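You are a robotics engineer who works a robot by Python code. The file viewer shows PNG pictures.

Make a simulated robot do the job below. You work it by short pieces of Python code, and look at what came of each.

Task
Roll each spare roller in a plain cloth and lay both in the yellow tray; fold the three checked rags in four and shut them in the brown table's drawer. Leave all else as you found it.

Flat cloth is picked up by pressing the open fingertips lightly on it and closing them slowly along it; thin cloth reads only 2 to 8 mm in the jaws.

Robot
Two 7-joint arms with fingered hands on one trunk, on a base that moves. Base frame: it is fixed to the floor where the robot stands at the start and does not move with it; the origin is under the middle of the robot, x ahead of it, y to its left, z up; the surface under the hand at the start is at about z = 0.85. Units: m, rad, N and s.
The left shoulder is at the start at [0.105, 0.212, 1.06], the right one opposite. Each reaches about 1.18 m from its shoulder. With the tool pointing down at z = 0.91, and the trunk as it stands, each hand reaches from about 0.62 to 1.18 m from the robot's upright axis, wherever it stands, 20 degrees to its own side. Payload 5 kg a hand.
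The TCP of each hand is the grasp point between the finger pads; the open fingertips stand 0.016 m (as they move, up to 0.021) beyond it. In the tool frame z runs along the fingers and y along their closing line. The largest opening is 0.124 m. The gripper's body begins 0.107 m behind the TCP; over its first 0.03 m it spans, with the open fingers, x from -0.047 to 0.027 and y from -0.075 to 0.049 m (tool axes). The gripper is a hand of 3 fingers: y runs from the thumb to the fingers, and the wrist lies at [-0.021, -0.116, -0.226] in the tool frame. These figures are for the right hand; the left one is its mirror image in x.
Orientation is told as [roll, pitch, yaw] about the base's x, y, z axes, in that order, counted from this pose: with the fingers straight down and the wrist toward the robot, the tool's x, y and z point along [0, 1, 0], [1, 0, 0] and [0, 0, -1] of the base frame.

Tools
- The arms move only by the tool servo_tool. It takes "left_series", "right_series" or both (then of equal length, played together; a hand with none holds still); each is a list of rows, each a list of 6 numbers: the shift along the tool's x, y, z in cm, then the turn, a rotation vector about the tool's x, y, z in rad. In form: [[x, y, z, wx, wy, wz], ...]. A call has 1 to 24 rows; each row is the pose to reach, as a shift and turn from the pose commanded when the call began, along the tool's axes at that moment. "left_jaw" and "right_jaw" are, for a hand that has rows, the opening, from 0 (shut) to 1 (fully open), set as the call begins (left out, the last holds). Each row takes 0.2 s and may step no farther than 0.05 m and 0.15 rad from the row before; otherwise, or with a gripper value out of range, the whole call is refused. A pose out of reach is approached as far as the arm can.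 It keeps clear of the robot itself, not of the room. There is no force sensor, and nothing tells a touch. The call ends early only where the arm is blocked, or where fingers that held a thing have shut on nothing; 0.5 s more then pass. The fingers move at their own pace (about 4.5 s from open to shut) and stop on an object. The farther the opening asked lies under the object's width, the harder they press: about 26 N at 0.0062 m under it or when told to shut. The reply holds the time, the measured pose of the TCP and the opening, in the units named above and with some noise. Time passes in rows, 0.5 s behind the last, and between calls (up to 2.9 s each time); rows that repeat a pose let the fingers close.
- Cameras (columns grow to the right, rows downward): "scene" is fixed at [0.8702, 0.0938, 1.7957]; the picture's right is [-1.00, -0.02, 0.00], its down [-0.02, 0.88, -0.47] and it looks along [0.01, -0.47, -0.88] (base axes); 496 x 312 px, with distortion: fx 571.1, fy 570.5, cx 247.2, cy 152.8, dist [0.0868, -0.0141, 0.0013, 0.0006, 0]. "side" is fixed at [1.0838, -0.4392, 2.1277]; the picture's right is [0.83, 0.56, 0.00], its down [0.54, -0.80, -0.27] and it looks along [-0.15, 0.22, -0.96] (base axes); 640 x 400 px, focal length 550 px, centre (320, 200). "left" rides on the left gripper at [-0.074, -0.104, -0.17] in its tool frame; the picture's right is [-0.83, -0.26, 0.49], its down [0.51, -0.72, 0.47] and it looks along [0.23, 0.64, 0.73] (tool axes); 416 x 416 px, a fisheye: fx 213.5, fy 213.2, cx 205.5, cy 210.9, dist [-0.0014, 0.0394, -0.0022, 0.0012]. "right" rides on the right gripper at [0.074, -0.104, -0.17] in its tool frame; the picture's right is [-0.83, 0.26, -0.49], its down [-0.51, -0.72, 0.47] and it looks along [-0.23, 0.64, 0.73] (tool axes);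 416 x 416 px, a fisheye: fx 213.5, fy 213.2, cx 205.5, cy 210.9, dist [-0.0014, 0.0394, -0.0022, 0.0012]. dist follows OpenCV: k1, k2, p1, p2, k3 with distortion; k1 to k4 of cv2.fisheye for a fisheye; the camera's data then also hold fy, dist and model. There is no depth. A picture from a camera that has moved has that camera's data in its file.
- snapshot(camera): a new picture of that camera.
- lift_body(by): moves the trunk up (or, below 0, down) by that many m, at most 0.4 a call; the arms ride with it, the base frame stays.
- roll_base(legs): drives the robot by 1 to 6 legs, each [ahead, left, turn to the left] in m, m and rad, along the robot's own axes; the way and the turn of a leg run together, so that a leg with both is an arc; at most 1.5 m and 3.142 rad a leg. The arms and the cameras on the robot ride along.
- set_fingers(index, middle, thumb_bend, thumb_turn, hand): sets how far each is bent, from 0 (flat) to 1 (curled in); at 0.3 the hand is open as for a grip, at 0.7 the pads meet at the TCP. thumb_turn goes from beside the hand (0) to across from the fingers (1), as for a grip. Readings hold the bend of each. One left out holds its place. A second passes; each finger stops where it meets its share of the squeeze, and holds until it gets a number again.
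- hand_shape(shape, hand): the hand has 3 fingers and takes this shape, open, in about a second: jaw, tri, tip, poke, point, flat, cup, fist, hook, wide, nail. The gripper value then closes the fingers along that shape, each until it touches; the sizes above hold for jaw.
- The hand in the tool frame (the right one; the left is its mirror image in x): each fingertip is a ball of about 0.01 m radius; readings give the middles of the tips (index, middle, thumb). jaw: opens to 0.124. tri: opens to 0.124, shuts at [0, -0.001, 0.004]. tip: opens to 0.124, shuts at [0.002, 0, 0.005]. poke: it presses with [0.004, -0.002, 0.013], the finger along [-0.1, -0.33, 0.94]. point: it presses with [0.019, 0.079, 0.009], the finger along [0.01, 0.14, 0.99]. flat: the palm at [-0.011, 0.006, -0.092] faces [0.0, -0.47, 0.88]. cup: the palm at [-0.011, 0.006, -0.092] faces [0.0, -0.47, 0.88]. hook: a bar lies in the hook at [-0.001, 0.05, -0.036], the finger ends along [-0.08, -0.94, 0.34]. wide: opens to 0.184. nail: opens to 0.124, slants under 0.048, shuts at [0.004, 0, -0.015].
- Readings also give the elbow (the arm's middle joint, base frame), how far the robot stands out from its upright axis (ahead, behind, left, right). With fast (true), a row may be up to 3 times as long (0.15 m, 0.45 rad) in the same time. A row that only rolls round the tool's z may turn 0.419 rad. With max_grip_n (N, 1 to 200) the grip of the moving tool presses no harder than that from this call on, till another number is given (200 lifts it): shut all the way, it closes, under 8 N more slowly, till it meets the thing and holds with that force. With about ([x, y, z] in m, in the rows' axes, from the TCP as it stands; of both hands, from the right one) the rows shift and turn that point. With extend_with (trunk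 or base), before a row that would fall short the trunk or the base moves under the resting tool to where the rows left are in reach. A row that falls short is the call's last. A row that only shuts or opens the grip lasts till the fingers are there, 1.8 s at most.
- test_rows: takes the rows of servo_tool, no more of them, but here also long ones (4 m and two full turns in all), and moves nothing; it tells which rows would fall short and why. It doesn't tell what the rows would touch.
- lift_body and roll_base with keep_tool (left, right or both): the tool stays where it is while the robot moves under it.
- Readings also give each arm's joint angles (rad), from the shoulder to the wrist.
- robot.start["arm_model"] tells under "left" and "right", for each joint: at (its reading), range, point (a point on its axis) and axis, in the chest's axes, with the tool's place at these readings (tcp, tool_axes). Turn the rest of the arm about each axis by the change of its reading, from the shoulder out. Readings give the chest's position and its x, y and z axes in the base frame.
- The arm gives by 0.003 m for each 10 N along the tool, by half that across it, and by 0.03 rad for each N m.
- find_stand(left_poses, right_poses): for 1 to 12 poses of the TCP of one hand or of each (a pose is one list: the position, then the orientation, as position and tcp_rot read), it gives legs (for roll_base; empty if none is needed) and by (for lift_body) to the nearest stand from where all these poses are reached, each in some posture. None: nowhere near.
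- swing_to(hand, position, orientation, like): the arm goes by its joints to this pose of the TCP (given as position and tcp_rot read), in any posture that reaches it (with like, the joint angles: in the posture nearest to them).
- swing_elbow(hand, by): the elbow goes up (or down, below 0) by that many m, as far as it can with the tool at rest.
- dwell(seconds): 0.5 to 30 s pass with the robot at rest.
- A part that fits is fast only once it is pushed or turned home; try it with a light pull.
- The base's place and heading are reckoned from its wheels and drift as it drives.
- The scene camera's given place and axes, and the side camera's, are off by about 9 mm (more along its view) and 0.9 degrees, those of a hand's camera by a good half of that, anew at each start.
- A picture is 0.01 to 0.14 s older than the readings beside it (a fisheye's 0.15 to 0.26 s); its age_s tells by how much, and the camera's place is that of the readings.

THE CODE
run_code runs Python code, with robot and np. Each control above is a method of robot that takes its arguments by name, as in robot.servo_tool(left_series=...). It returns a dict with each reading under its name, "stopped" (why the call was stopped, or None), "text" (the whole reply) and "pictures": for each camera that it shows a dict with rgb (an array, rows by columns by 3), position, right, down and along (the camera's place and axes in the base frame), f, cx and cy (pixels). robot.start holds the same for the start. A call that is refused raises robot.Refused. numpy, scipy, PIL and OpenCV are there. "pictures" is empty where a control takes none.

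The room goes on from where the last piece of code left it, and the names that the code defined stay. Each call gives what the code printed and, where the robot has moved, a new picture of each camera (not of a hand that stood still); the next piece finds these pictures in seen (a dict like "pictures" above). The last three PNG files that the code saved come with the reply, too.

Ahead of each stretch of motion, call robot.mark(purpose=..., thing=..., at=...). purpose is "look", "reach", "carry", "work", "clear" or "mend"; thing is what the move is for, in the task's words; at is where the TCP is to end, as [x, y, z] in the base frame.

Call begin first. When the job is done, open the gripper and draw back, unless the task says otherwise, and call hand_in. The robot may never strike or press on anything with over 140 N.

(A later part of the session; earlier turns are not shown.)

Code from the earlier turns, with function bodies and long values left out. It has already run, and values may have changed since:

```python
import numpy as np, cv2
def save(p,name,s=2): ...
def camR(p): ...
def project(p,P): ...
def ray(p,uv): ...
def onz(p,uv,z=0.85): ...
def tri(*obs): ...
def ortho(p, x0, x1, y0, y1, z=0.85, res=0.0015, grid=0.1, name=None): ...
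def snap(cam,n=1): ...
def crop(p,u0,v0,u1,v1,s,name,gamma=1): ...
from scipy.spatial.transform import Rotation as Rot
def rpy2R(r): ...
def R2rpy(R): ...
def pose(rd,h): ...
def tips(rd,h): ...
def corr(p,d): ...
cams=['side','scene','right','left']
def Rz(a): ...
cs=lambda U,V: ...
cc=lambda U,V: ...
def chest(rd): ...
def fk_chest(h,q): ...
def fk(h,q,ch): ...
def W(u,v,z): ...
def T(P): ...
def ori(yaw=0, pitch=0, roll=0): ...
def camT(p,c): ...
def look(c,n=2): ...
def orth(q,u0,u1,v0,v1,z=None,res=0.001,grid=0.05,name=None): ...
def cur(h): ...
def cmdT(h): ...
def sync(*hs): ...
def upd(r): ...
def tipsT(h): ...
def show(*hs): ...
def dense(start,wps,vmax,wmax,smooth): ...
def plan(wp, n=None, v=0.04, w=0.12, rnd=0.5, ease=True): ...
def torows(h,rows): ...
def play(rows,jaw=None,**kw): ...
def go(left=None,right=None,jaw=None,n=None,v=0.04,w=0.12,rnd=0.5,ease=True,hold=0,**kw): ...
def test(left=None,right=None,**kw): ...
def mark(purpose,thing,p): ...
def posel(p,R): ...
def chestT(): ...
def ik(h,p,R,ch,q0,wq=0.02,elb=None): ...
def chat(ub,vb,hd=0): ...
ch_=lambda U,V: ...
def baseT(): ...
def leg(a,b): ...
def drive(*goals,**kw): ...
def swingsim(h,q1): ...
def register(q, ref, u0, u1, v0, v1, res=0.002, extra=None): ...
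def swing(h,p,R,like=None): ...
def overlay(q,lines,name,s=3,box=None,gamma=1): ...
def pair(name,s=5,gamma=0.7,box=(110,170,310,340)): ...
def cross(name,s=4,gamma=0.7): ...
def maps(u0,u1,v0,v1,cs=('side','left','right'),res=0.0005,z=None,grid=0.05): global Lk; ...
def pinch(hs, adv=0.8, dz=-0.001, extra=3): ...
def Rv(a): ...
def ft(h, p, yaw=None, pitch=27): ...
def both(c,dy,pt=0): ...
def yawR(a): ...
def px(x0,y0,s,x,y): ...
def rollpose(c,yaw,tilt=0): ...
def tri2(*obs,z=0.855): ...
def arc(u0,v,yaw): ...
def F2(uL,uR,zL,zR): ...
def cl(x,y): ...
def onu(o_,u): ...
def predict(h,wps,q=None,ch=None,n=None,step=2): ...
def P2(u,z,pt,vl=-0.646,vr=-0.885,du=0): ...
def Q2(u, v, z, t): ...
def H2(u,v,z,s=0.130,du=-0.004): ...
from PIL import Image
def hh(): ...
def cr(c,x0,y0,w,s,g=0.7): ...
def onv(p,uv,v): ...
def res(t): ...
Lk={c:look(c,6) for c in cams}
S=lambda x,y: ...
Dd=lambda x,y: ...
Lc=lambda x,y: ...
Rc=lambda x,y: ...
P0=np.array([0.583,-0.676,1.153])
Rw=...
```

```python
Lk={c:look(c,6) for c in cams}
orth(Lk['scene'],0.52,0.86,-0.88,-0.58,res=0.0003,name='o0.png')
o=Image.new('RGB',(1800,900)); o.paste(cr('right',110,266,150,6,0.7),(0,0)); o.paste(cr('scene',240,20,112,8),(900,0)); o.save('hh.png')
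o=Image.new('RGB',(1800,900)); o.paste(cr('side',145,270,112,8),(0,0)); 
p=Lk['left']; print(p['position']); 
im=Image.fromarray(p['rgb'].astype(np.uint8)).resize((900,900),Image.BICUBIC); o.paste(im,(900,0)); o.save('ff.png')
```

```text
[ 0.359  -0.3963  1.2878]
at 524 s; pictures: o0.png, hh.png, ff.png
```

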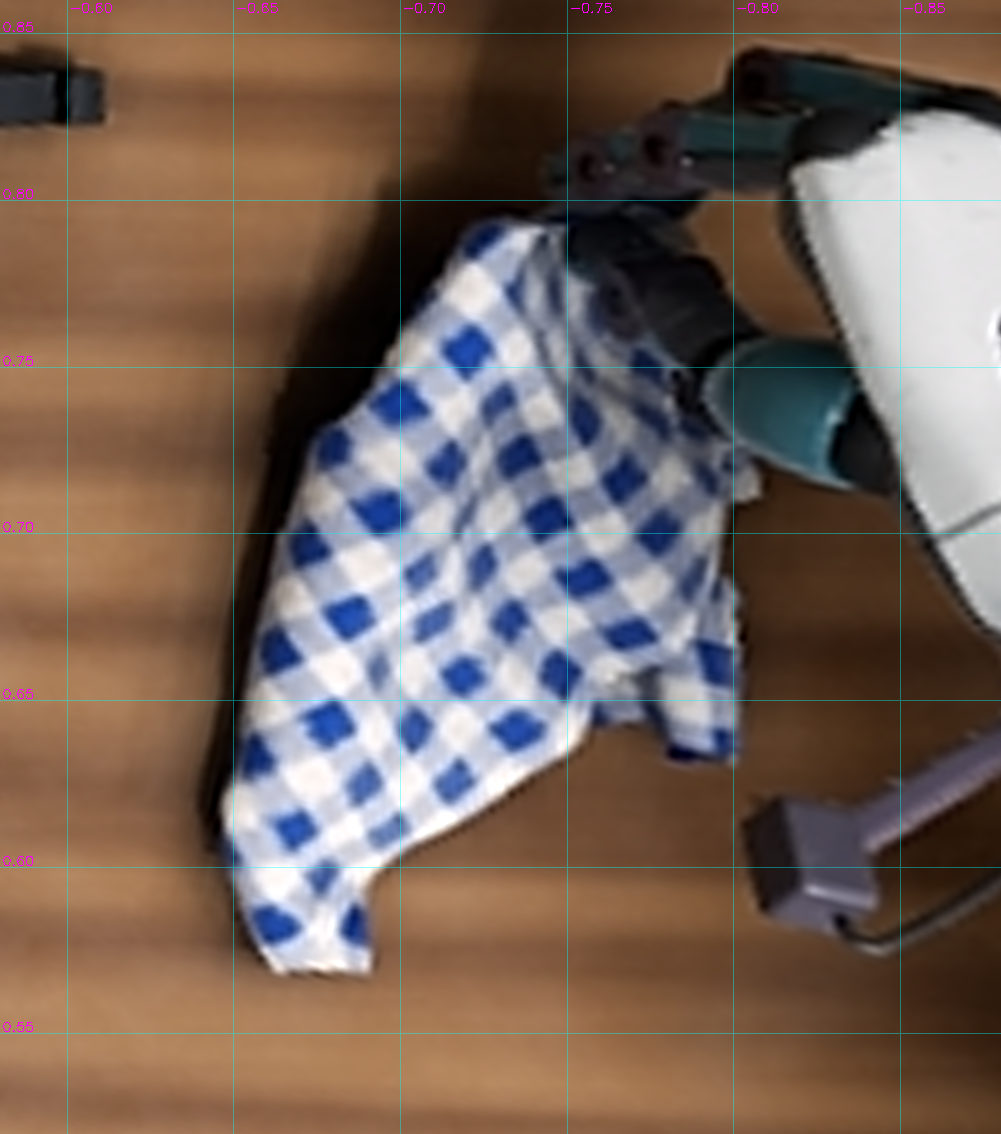

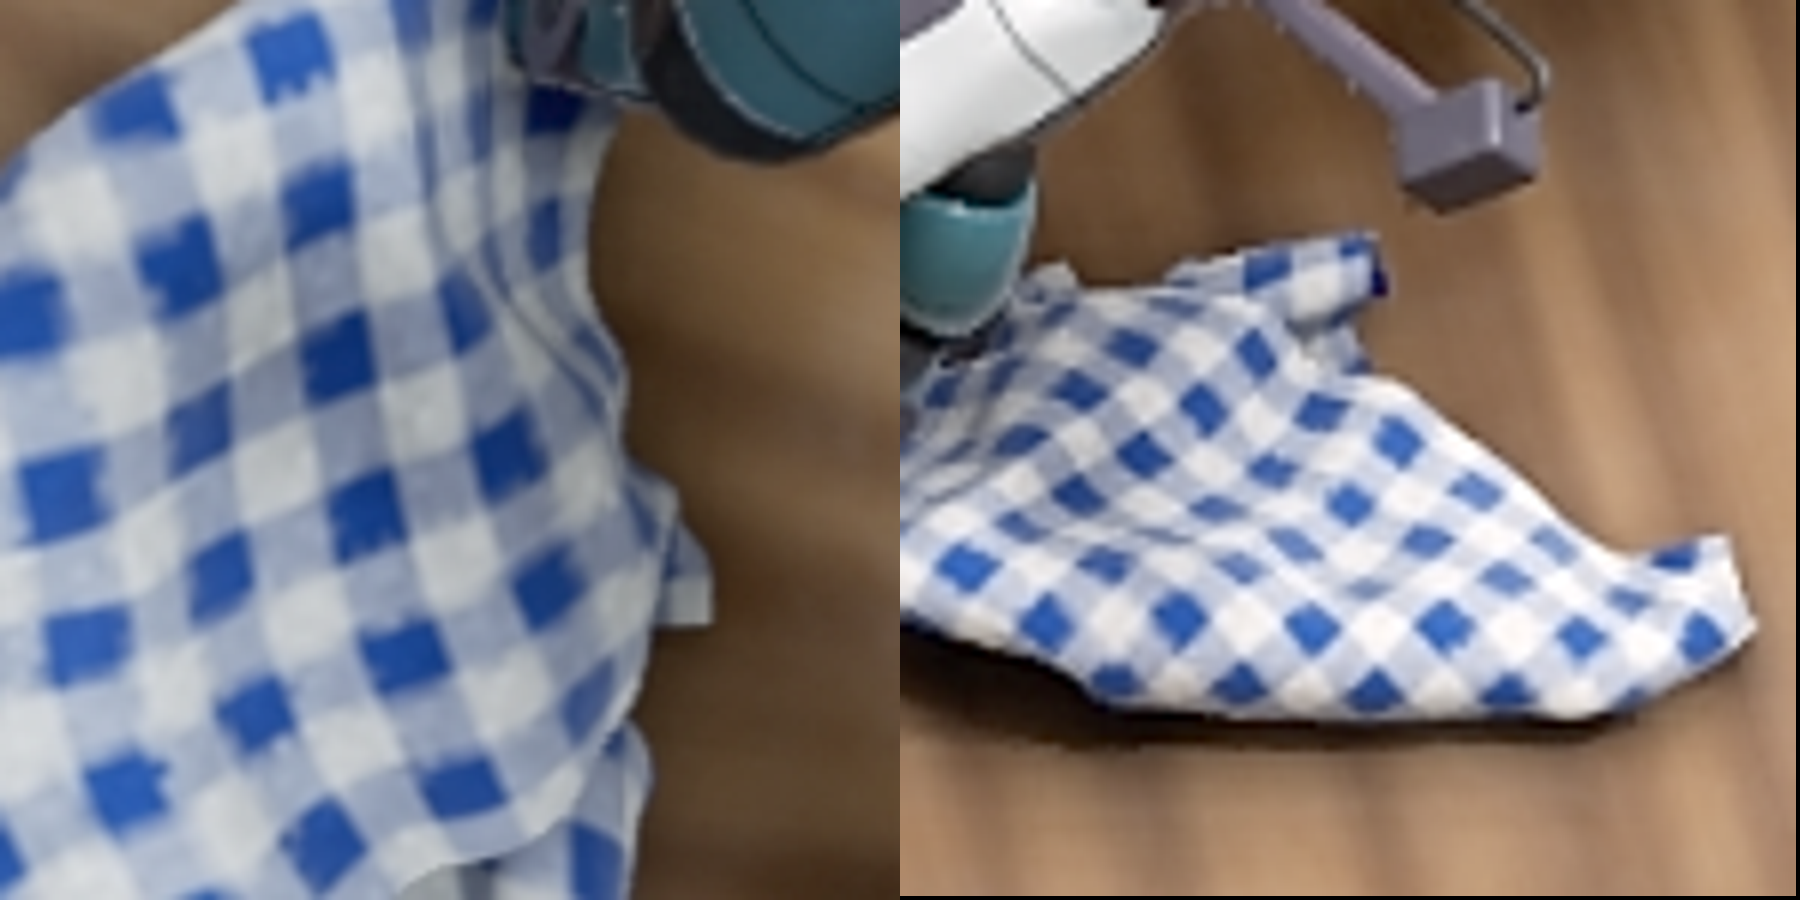

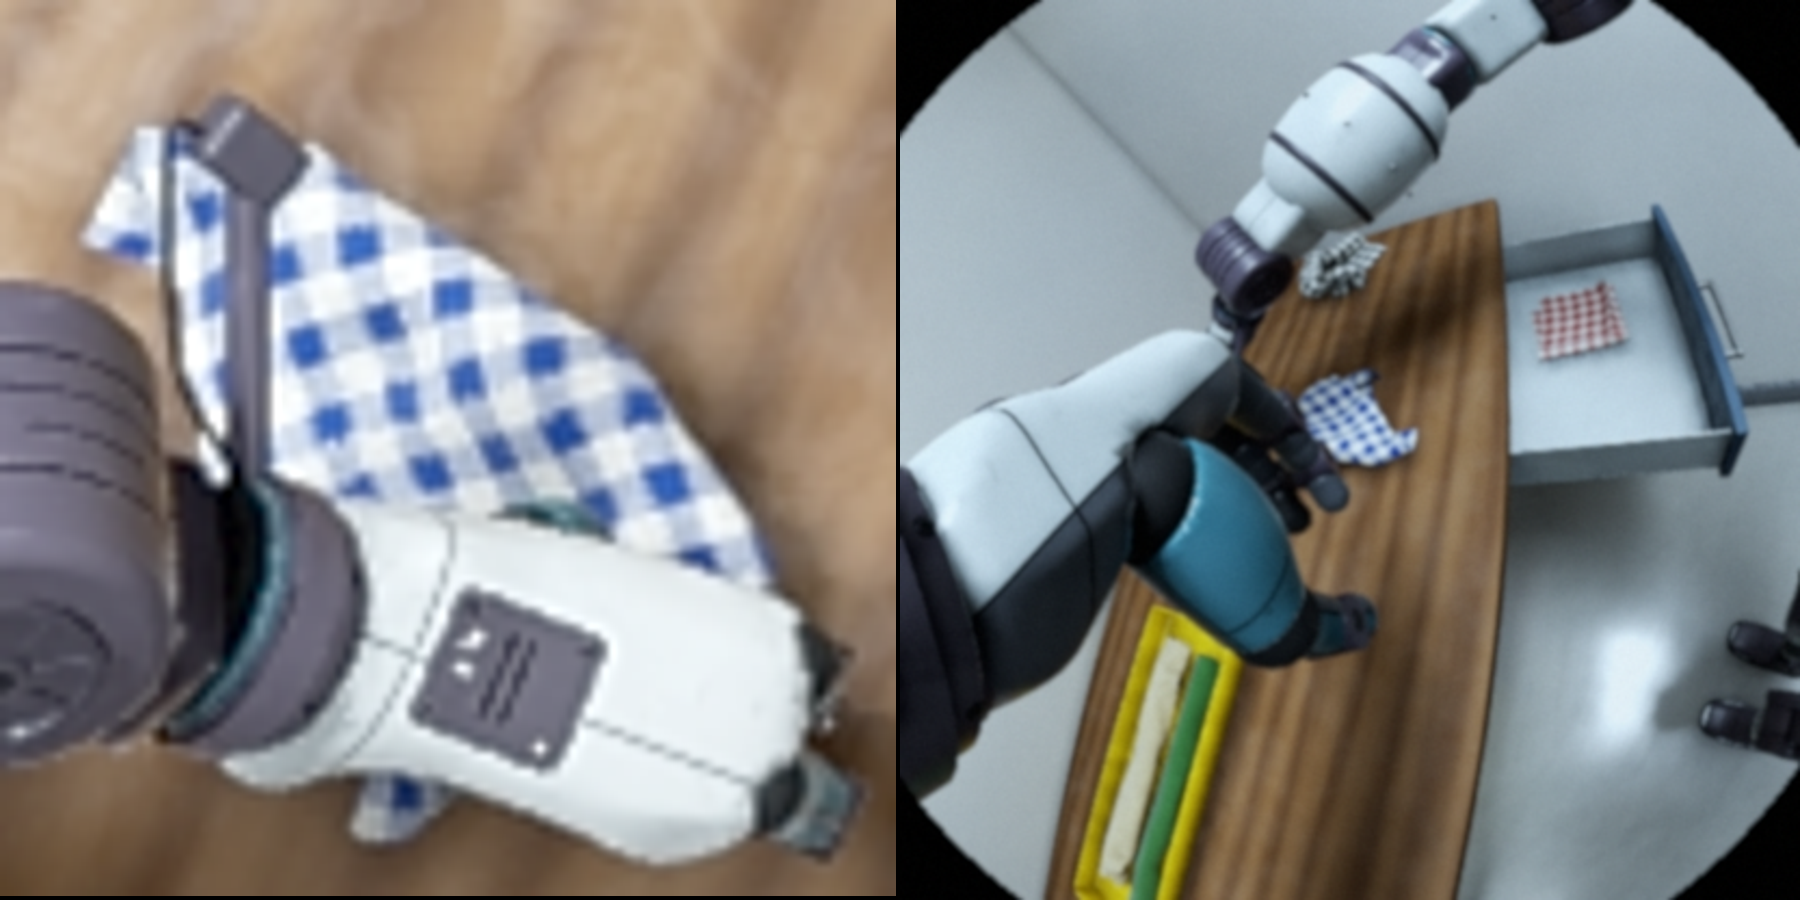

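```python
def Ru(a): return Rot.from_euler('x',a,degrees=True).as_matrix()
def GL(roll=80,yaw=0): return Rz(np.radians(yaw))@Ru(-roll)@ori(0,0)   # left: fingers toward -v
def GR(roll=80,yaw=0): return Rz(np.radians(yaw))@Ru(roll)@ori(0,0)    # right: fingers toward +v
print(GL().round(2)); print(GR().round(2))
for yaw in (0,30,-20):
    print('left yaw',yaw)
    predict('left',[((0.62,-0.55,1.0),GL(60,yaw)),((0.66,-0.70,0.98),GL(82,yaw))],step=30)
for yaw in (0,-30,-60):
    print('right yaw',yaw)
    predict('right',[((0.70,-0.80,1.0),GR(40,yaw)),((0.66,-0.70,0.98),GR(75,yaw))],step=30)
print('high'); predict('right',[((0.66,-0.74,1.27),ori(0,0))],step=30); predict('left',[((0.66,-0.62,1.27),ori(0,0))],step=30); predict('left',[((0.66,-0.62,1.27),ori(-40,0))],step=30)
```

```text
[[ 0.    1.    0.  ]
 [ 0.17  0.   -0.98]
 [-0.98  0.   -0.17]]
[[ 0.    1.    0.  ]
 [ 0.17  0.    0.98]
 [ 0.98  0.   -0.17]]
left yaw 0
   [ 0.485 -0.453  1.116] elbow [0.405 0.105 1.286] q [ 1.74  1.22 -1.3   2.44  1.26 -1.09  0.63] err 0.0000
   [ 0.66 -0.7   0.98] elbow [ 0.348 -0.078  0.953] q [ 0.8   0.59 -0.8   1.83 -0.03 -0.35  2.25] err 0.0000
left yaw 30
   [ 0.484 -0.453  1.117] elbow [0.405 0.105 1.286] q [ 1.74  1.22 -1.3   2.45  1.24 -1.1   0.64] err 0.0000
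   [ 0.66 -0.7   0.98] elbow [ 0.39  -0.123  0.971] q [ 0.96  0.54 -1.14  1.91 -0.62 -1.12  2.89] err 0.0000
left yaw -20
   [ 0.485 -0.454  1.115] elbow [0.405 0.105 1.286] q [ 1.74  1.22 -1.3   2.43  1.27 -1.09  0.61] err 0.0000
   [ 0.66 -0.7   0.98] elbow [ 0.476 -0.056  1.13 ] q [ 1.39  0.78 -1.53  1.65  1.21  0.18  1.44] err 0.0000
right yaw 0
   [ 0.798 -0.727  0.911] elbow [ 0.271 -0.958  1.219] q [ 1.71  0.47 -1.66  1.35  0.88 -0.72  0.88] err 0.0000
   [ 0.66 -0.7   0.98] elbow [ 0.11  -1.003  1.061] q [ 1.17  0.69 -1.02  1.43  2.33 -0.67  0.02] err 0.0000
right yaw -30
   [ 0.799 -0.726  0.91 ] elbow [ 0.271 -0.956  1.216] q [ 1.71  0.46 -1.66  1.36  0.83 -0.74  0.93] err 0.0000
   [ 0.66 -0.7   0.98] elbow [ 0.042 -1.013  1.037] q [ 1.01  0.78 -0.99  1.8   0.54 -0.23  1.83] err 0.0000
right yaw -60
   [ 0.801 -0.725  0.909] elbow [ 0.273 -0.954  1.214] q [ 1.7   0.46 -1.66  1.36  0.8  -0.76  0.96] err 0.0000
   [ 0.66 -0.7   0.98] elbow [ 0.065 -0.991  1.018] q [ 1.02  0.71 -1.13  1.97 -0.38 -0.92  2.75] err 0.0000
high
   [ 0.799 -0.723  0.919] elbow [ 0.276 -0.954  1.224] q [ 1.73  0.45 -1.67  1.37  0.84 -0.77  0.9 ] err 0.0000
   [ 0.66 -0.74  1.27] elbow [ 0.196 -1.022  1.408] q [ 2.16  0.67 -1.5   1.72  1.36 -1.27  0.75] err 0.0000
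   [ 0.488 -0.457  1.126] elbow [0.417 0.093 1.29 ] q [ 1.77  1.19 -1.3   2.44  1.25 -1.16  0.65] err 0.0000
   [ 0.66 -0.62  1.27] elbow [ 0.542 -0.172  1.376] q [ 2.05  0.56 -1.34  1.82  1.09 -1.82  1.47] err 0.0000
   [ 0.49  -0.459  1.128] elbow [0.418 0.092 1.29 ] q [ 1.77  1.18 -1.3   2.42  1.28 -1.15  0.62] err 0.0000
   [ 0.66 -0.62  1.27] elbow [ 0.532 -0.112  1.358] q [ 2.01  0.69 -1.29  1.83  1.27 -1.42  0.79] err 0.0000
at 524 s; pictures: none, as the robot has not moved
```

```python
OL=ori(-90,1.2)
Rw=[((0.808,-0.722,0.908),ori(0,8)),((0.80,-0.745,0.955),ori(5,5)),((0.72,-0.90,0.99),GR(15,25))]
Lw=[((0.49,-0.46,1.11),ori(-62,1)),((0.52,-0.51,1.06),ori(-70,1)),((0.586,-0.672,0.905),OL)]
r=test(left=Lw,right=Rw); ql=predict('left',Lw,step=30); qr=predict('right',Rw,step=4)
if 'fall short' not in r['text']:
    mark('mend','blue checked rag',Lw[-1][0])
    go(right=Rw[:1],jaw={'right':0.06},n=3)
    go(left=Lw[1:],right=Rw[1:],jaw={'left':0.028,'right':0.06},v=0.035)
    show('left','right')
    maps(0.52,0.86,-0.88,-0.58,res=0.0003)
```

```text
10 rows: every row is in reach
left fingertips at the last pose, as now bent (base frame): [[0.71, -0.566, 0.901], [0.735, -0.562, 0.901], [0.706, -0.502, 0.902]]
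right fingertips at the last pose, as now bent (base frame): [[0.89, -0.719, 0.989], [0.902, -0.739, 0.982], [0.88, -0.737, 0.987]]
   [ 0.488 -0.459  1.111] elbow [0.415 0.095 1.284] q [ 1.74  1.19 -1.31  2.42  1.27 -1.1   0.56] err 0.0000
   [ 0.586 -0.672  0.905] elbow [ 0.515 -0.121  1.173] q [ 1.56  0.66 -1.48  1.75  1.38 -0.83 -0.18] err 0.0000
   [ 0.806 -0.727  0.917] elbow [ 0.28  -0.95   1.225] q [ 1.73  0.44 -1.68  1.33  0.88 -0.74  0.85] err 0.0000
   [ 0.755 -0.833  0.975] elbow [ 0.221 -1.008  1.236] q [ 1.73  0.62 -1.5   1.25  1.59 -0.81 -0.02] err 0.0000
   [ 0.72 -0.9   0.99] elbow [ 0.206 -1.017  1.225] q [ 1.68  0.65 -1.37  1.09  1.87 -1.03 -0.42] err 0.0000
left T [ 0.5853 -0.6718  0.9061] rpy [ -0.1  -1.  -90.2] err mm [-0.7  0.2  1.1] rot [ 0.003  0.002 -0.004] w 0.0299 bend [0.61, 0.61, 0.61, 1.0] 
   q [1.573, 0.654, -1.497, 1.745, 1.389, -0.827, -0.178] elbow [ 0.518 -0.121  1.178] tips [[-0.0091, 0.0228, 0.0033], [0.0153, 0.0243, 0.0052], [0.0, -0.0251, 0.0029]]
right T [ 0.7188 -0.8998  0.9913] rpy [14.9  0.  25.1] err mm [-1.2  0.2  1.3] rot [-0.002 -0.001  0.001] w 0.0592 bend [0.51, 0.5, 0.51, 1.0] 
   q [1.717, 0.658, -1.44, 1.094, 1.927, -1.0, -0.433] elbow [ 0.206 -1.02   1.237] tips [[0.0085, 0.0396, 0.004], [-0.0157, 0.0405, 0.0045], [-0.0004, -0.0406, 0.0041]]
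at 527 s; pictures: scene, right, left, side, o0.png, o1.png, o2.png
```

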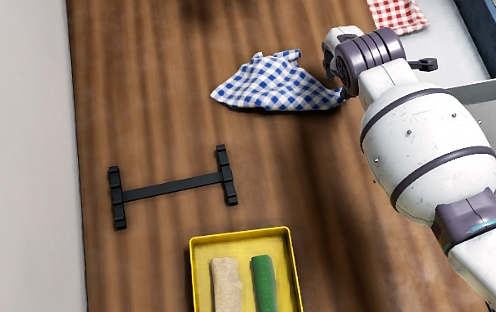

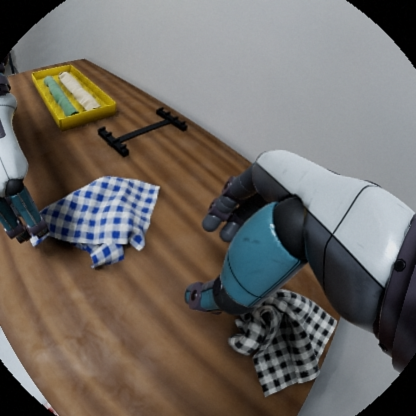

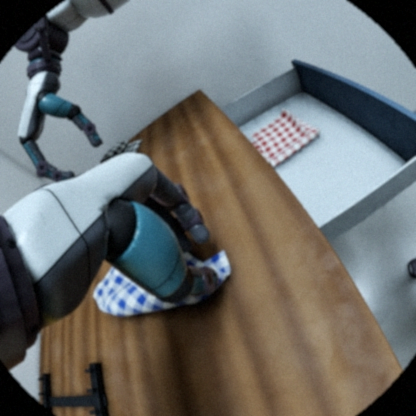

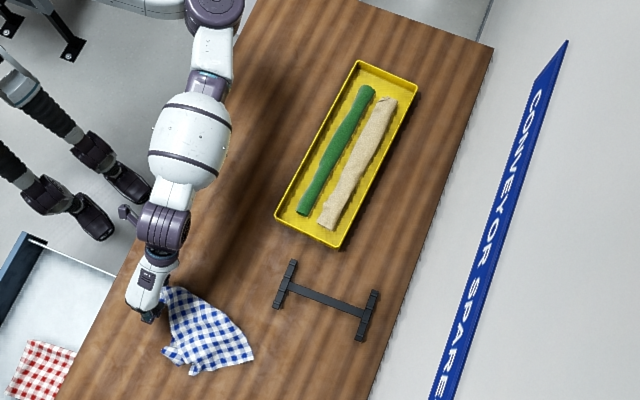

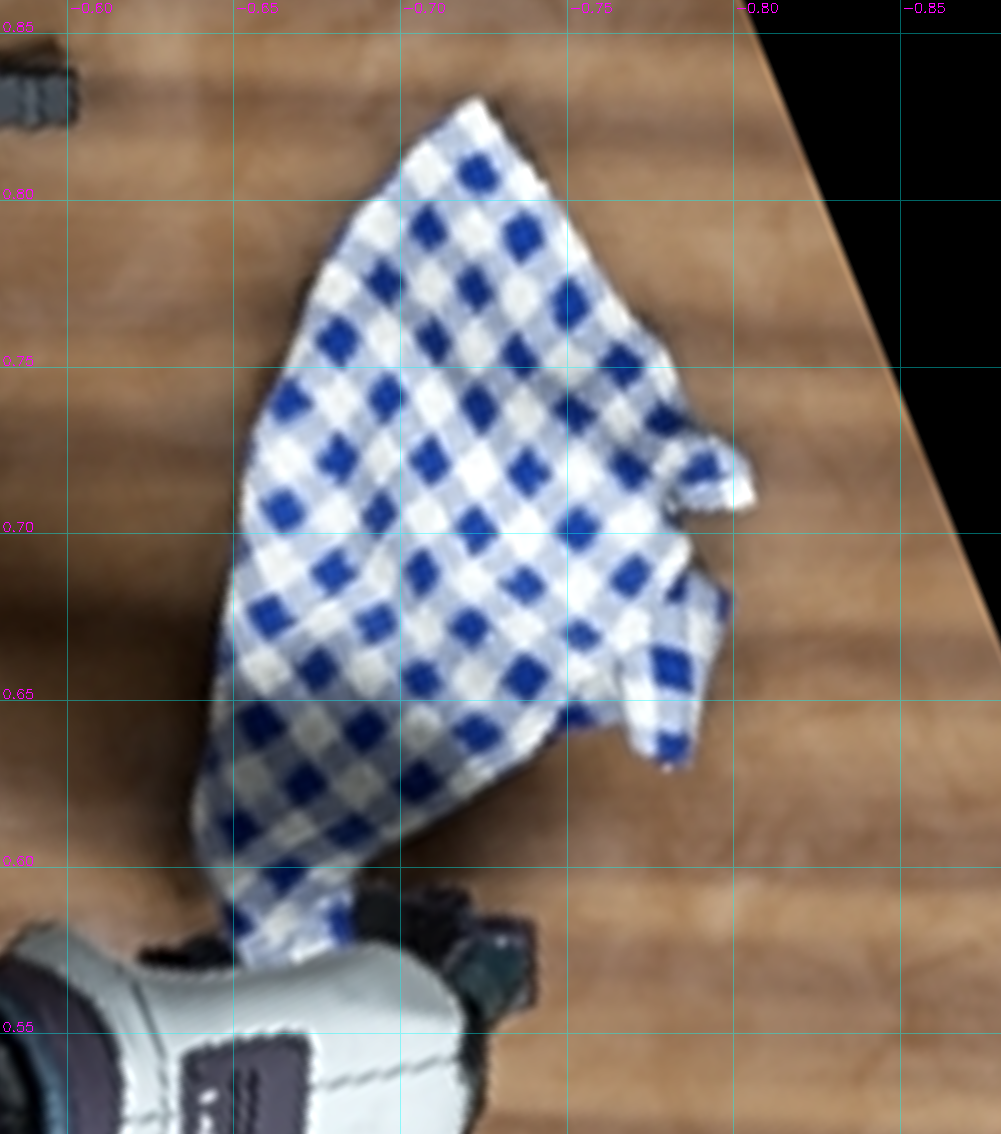

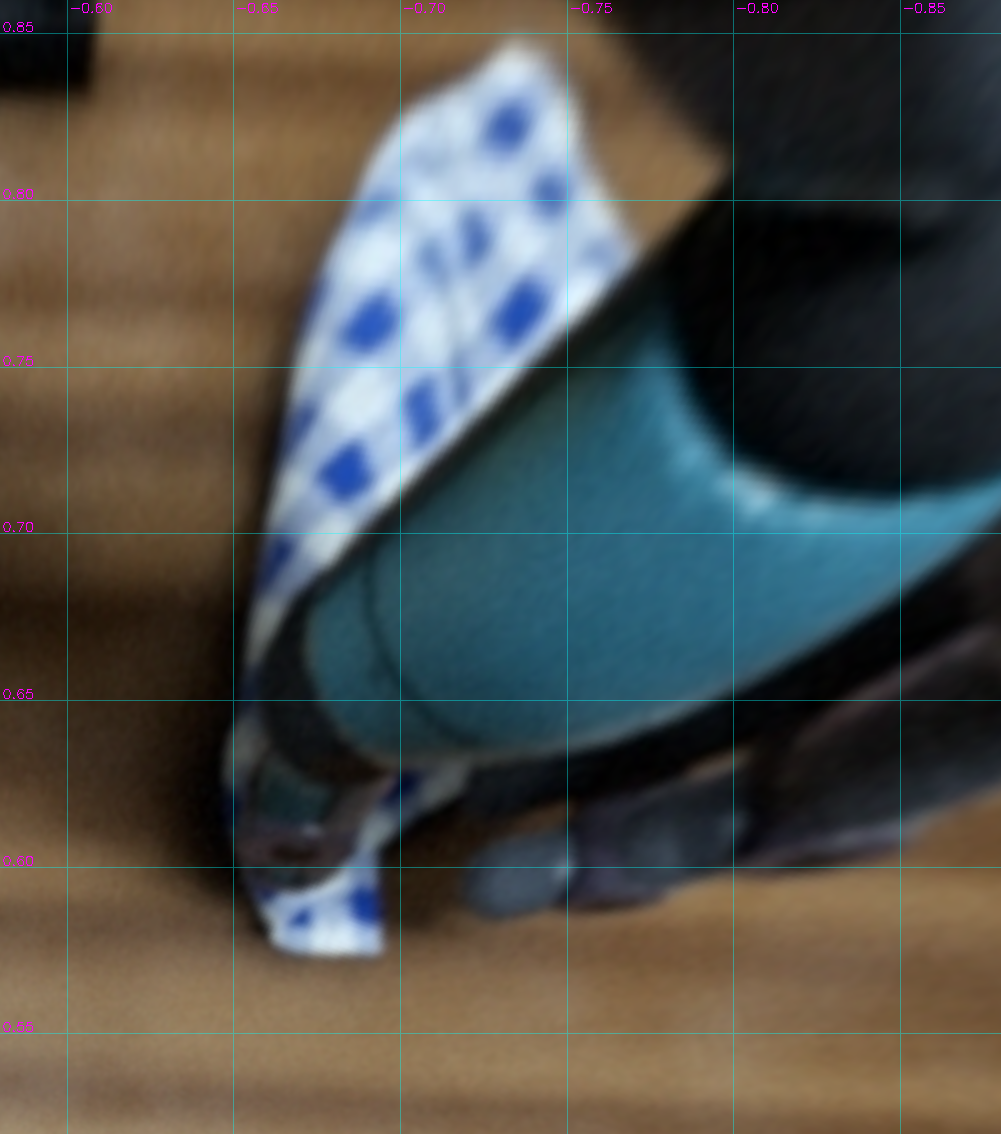

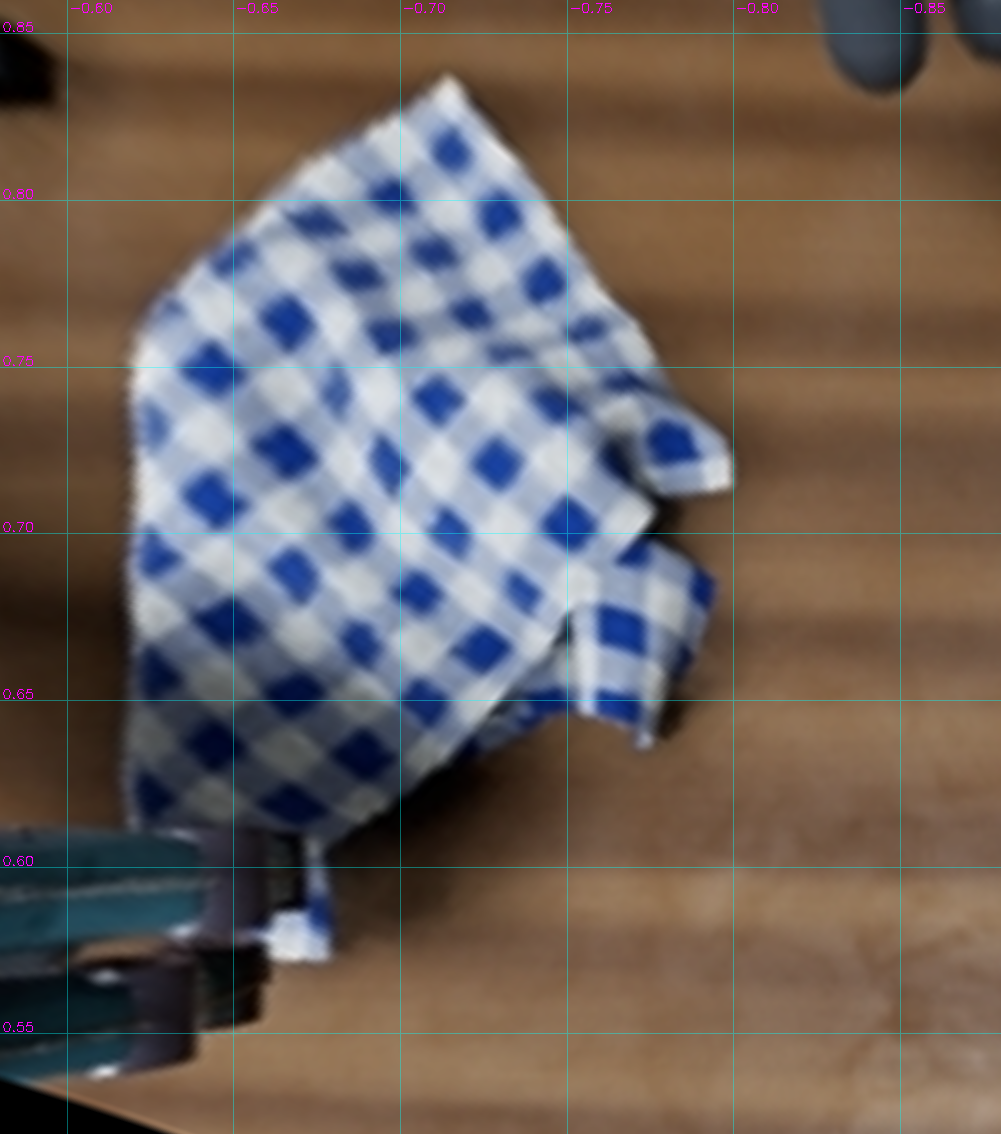

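```python
p=(0.596,-0.674,0.8666)
mark('mend','blue checked rag',p)
go(left=[((0.595,-0.674,0.89),OL),(p,OL)],jaw={'left':0.021},v=0.015,hold=1)
show('left')
go(left=[(p,OL)],jaw={'left':0.0},n=6,max_grip_n=11)
go(left=[((0.60,-0.674,0.93),OL)],v=0.025)
show('left')
maps(0.52,0.86,-0.88,-0.58,res=0.0003,cs=('side','right'))
hh()
```

```text
left T [ 0.5956 -0.6739  0.8694] rpy [  0.1  -1.1 -90.2] err mm [-0.4  0.1  2.8] rot [ 0.002 -0.001 -0.004] w 0.0175 bend [0.66, 0.66, 0.65, 1.0] 
   q [1.527, 0.635, -1.501, 1.684, 1.381, -0.792, -0.23] elbow [ 0.513 -0.128  1.159] tips [[-0.0081, 0.0172, 0.0037], [0.016, 0.0174, 0.0043], [-0.0011, -0.0143, 0.0014]]
STOPPED stopped in row 5 (left hand): the held thing left the tool; the commanded pose is now the measured one
left T [ 0.5994 -0.6734  0.9306] rpy [  0.   -1.1 -90.1] err mm [0. 0. 0.] rot [0. 0. 0.] w 0.0 bend [0.7, 0.71, 0.7, 1.0] 
   q [1.592, 0.653, -1.47, 1.728, 1.428, -0.86, -0.202] elbow [ 0.52  -0.124  1.188] tips [[-0.0076, 0.0084, 0.0059], [0.0153, 0.0068, 0.0048], [0.0001, -0.0076, 0.0043]]
at 533 s; pictures: scene, left, side, o0.png, o1.png, hh.png
```

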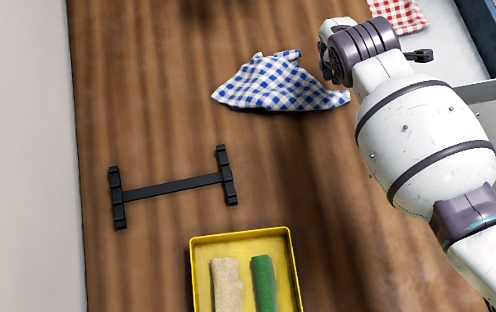

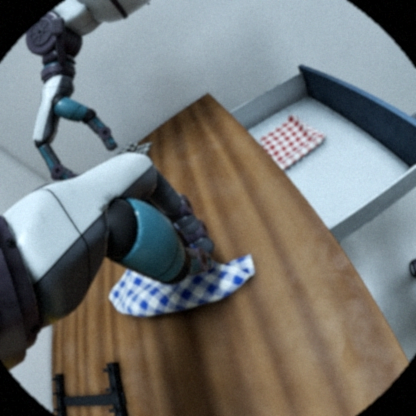

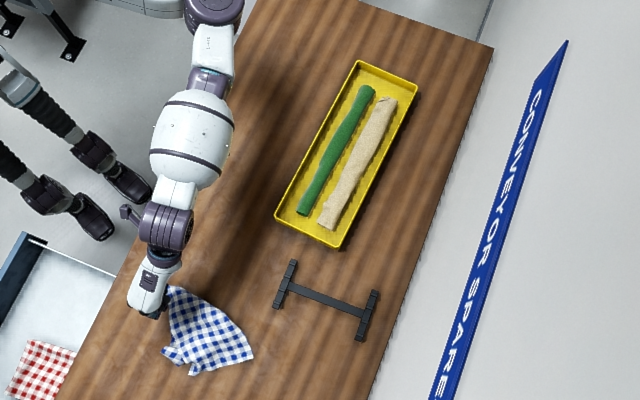

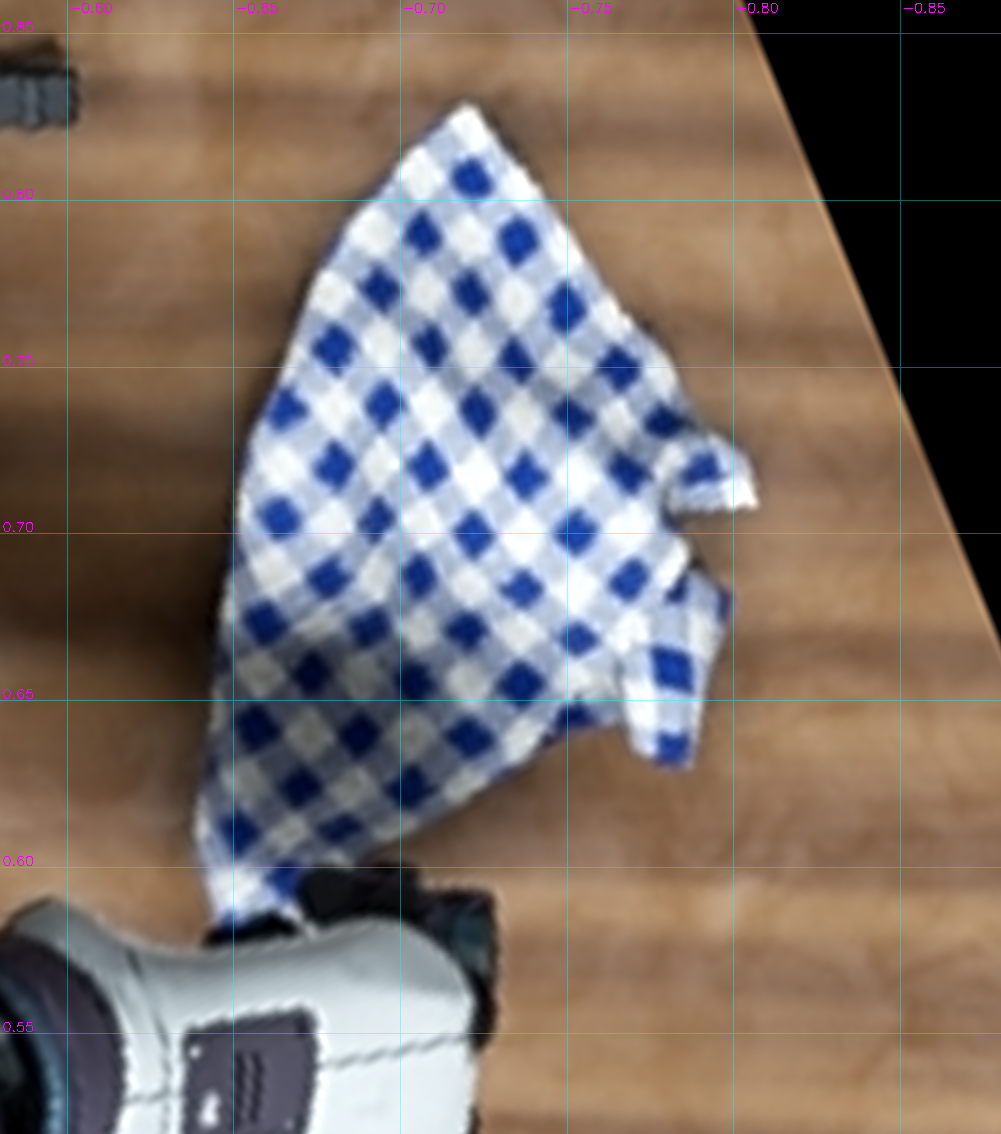

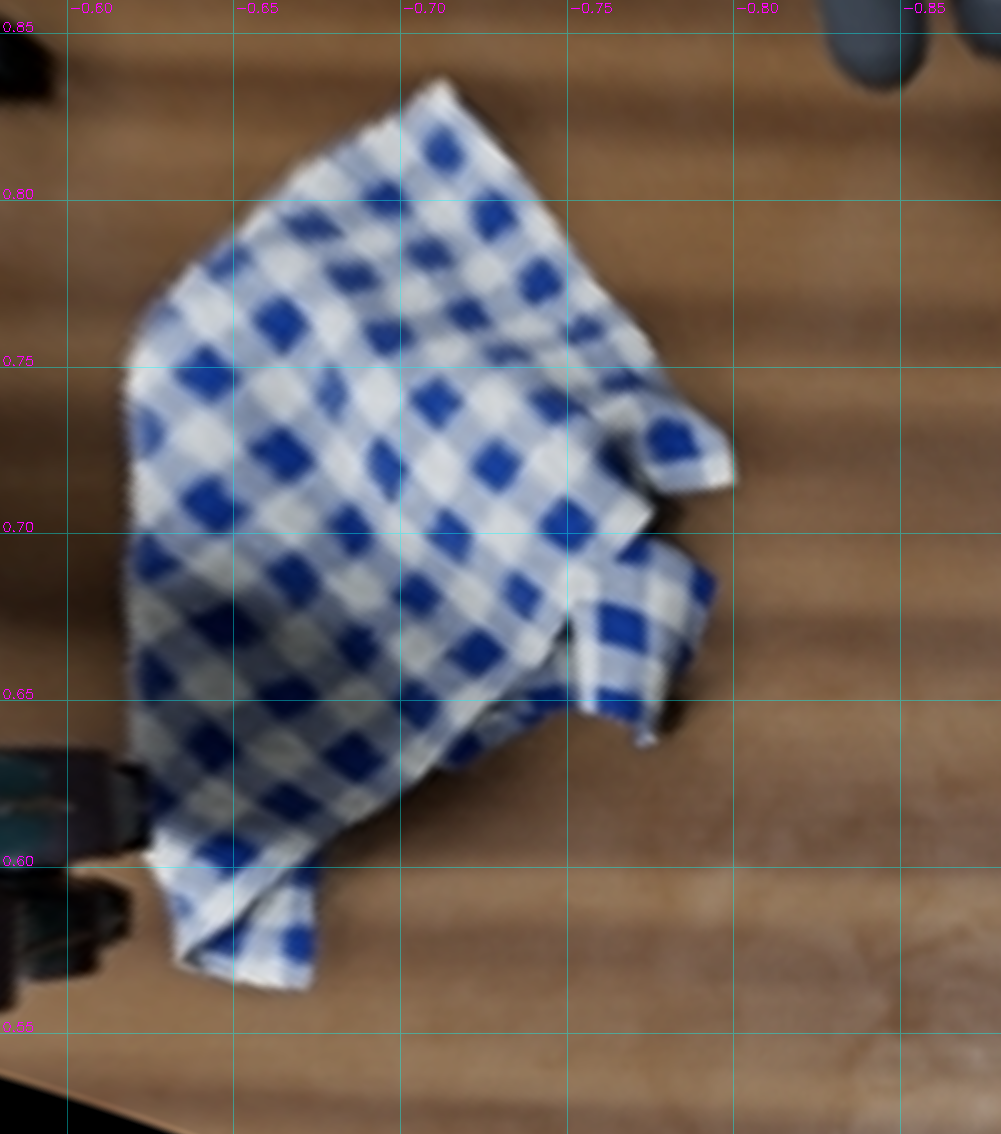

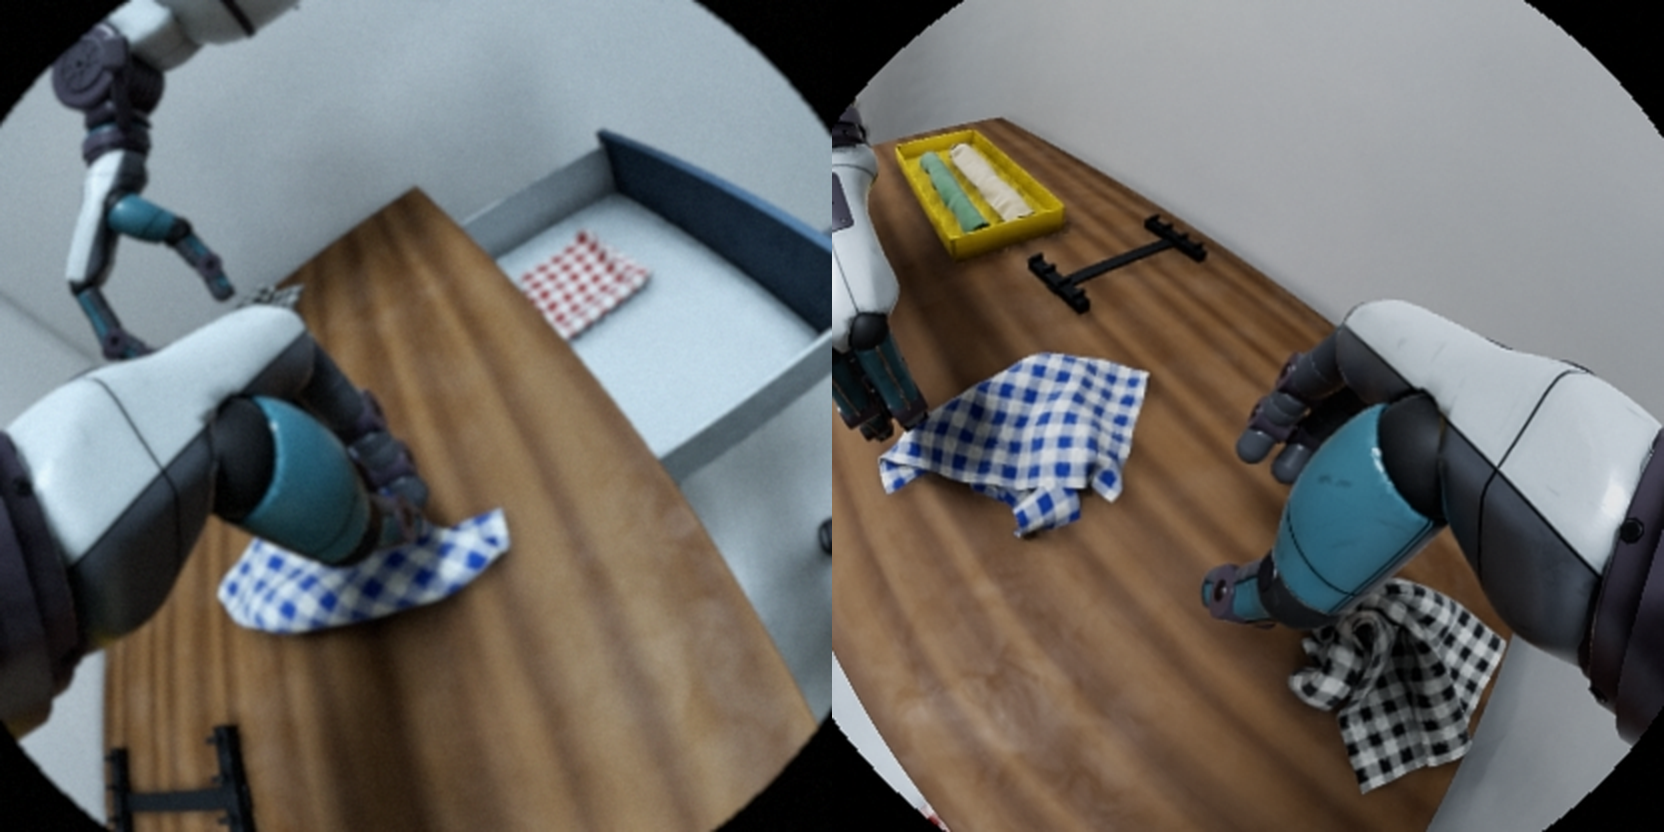

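```python
p=(0.581,-0.671,0.8680)
mark('mend','blue checked rag',p)
go(left=[((0.581,-0.671,0.905),OL)],jaw={'left':0.052},n=8)
orth(look('left',2),0.52,0.70,-0.76,-0.58,res=0.0003,name='o0.png',grid=0.02)
go(left=[(p,OL)],v=0.015,hold=1)
show('left')
go(left=[(p,OL)],jaw={'left':0.0},n=9,max_grip_n=11)
show('left')
go(left=[((0.588,-0.674,0.93),OL)],v=0.025)
show('left')
Lk={c:look(c,2) for c in cams}; hh()
```

```text
left T [ 0.5813 -0.6716  0.8702] rpy [  0.1  -1.  -90.1] err mm [ 0.3 -0.6  2.2] rot [ 0.003 -0.002 -0.002] w 0.052 bend [0.54, 0.53, 0.53, 1.0] 
   q [1.52, 0.644, -1.508, 1.721, 1.351, -0.791, -0.19] elbow [ 0.511 -0.124  1.16 ] tips [[-0.0091, 0.0355, 0.0052], [0.0166, 0.0352, 0.0055], [0.0001, -0.0371, 0.0028]]
left T [ 0.581  -0.6713  0.8712] rpy [  0.   -1.  -90.1] err mm [ 0.  -0.3  3.2] rot [ 0.003 -0.    -0.002] w 0.0 bend [0.7, 0.71, 0.7, 1.0] 
   q [1.522, 0.646, -1.508, 1.723, 1.351, -0.792, -0.188] elbow [ 0.511 -0.123  1.16 ] tips [[-0.0078, 0.004, 0.0049], [0.0147, 0.0032, 0.0049], [0.0, -0.0149, 0.0045]]
left T [ 0.5879 -0.6734  0.9295] rpy [  0.   -1.  -90.1] err mm [-0.1  0.6 -0.5] rot [ 0.003 -0.    -0.002] w 0.0 bend [0.7, 0.71, 0.7, 1.0] 
   q [1.59, 0.656, -1.477, 1.756, 1.405, -0.857, -0.171] elbow [ 0.52  -0.122  1.187] tips [[-0.0078, 0.004, 0.0049], [0.0147, 0.0032, 0.0049], [0.0, -0.0149, 0.0045]]
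at 542 s; pictures: scene, left, side, o0.png, hh.png
```

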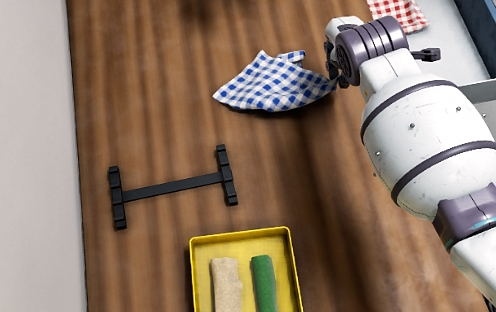

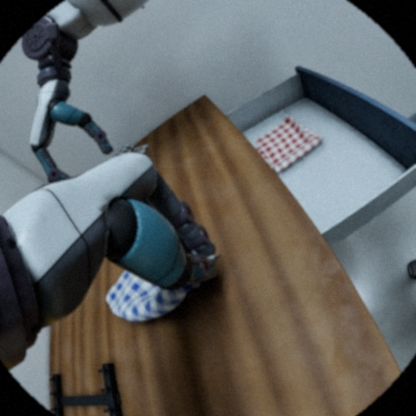

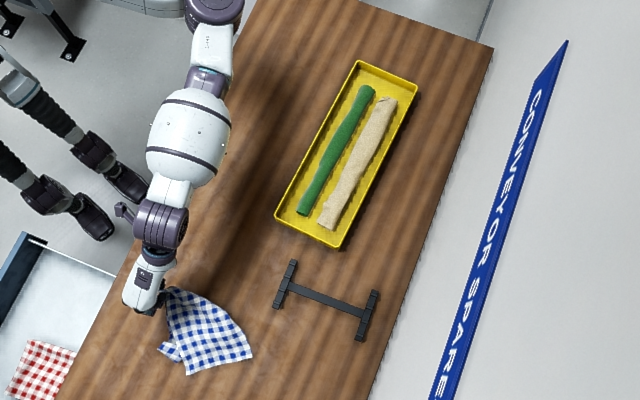

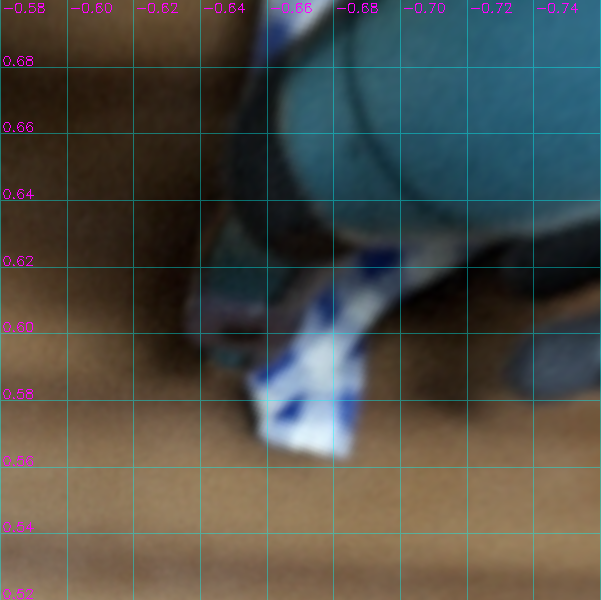

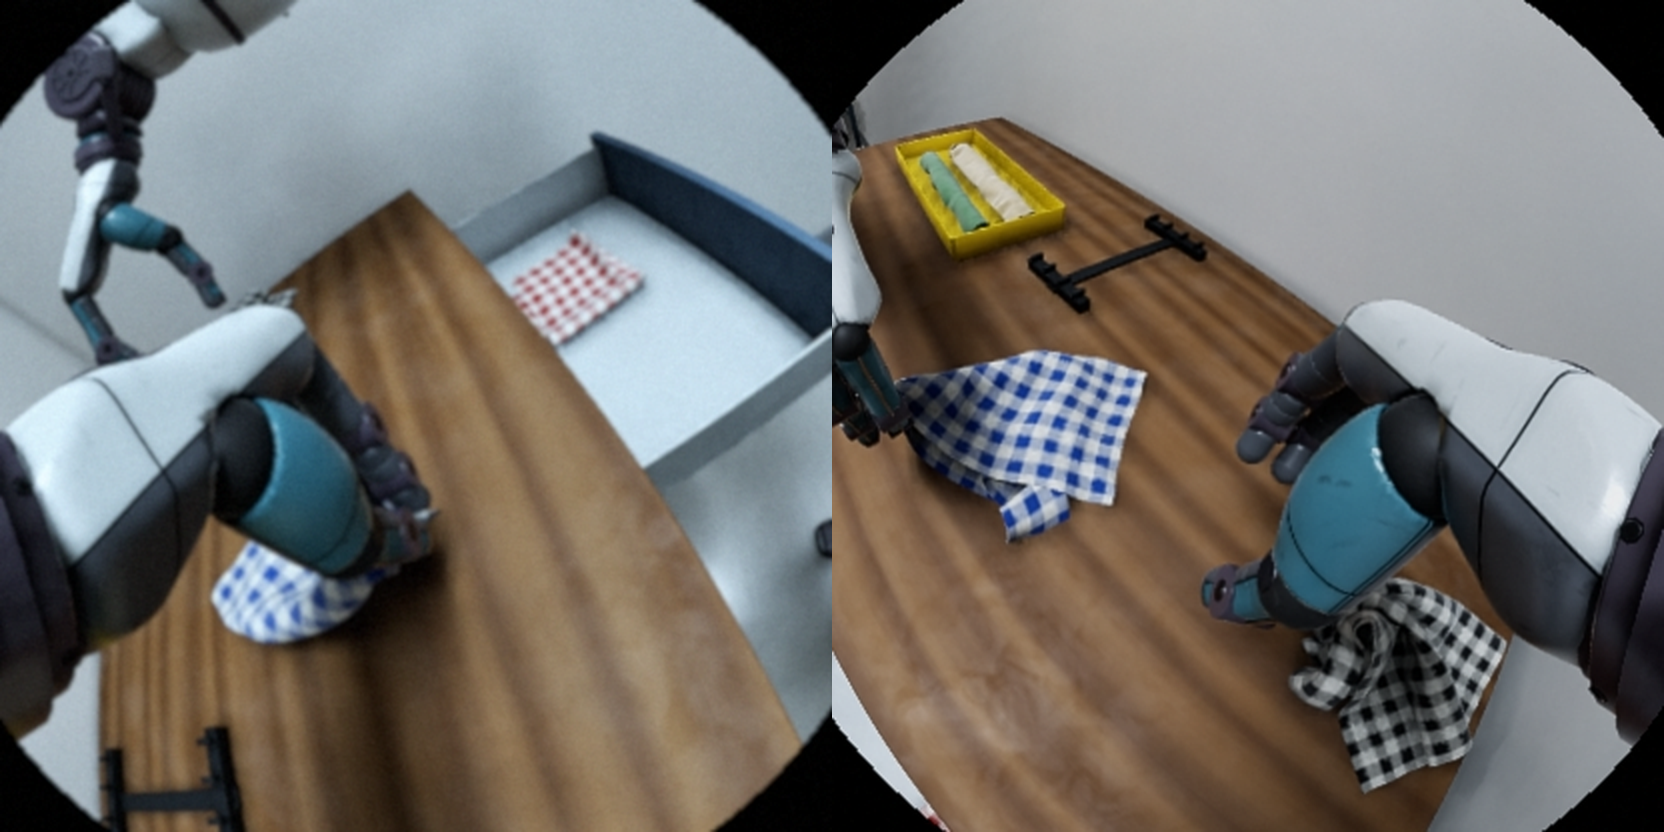

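```python
maps(0.56,0.86,-0.88,-0.58,res=0.0003,cs=('side','right','scene'),grid=0.02)
```

```text
at 542 s; pictures: o0.png, o1.png, o2.png
```

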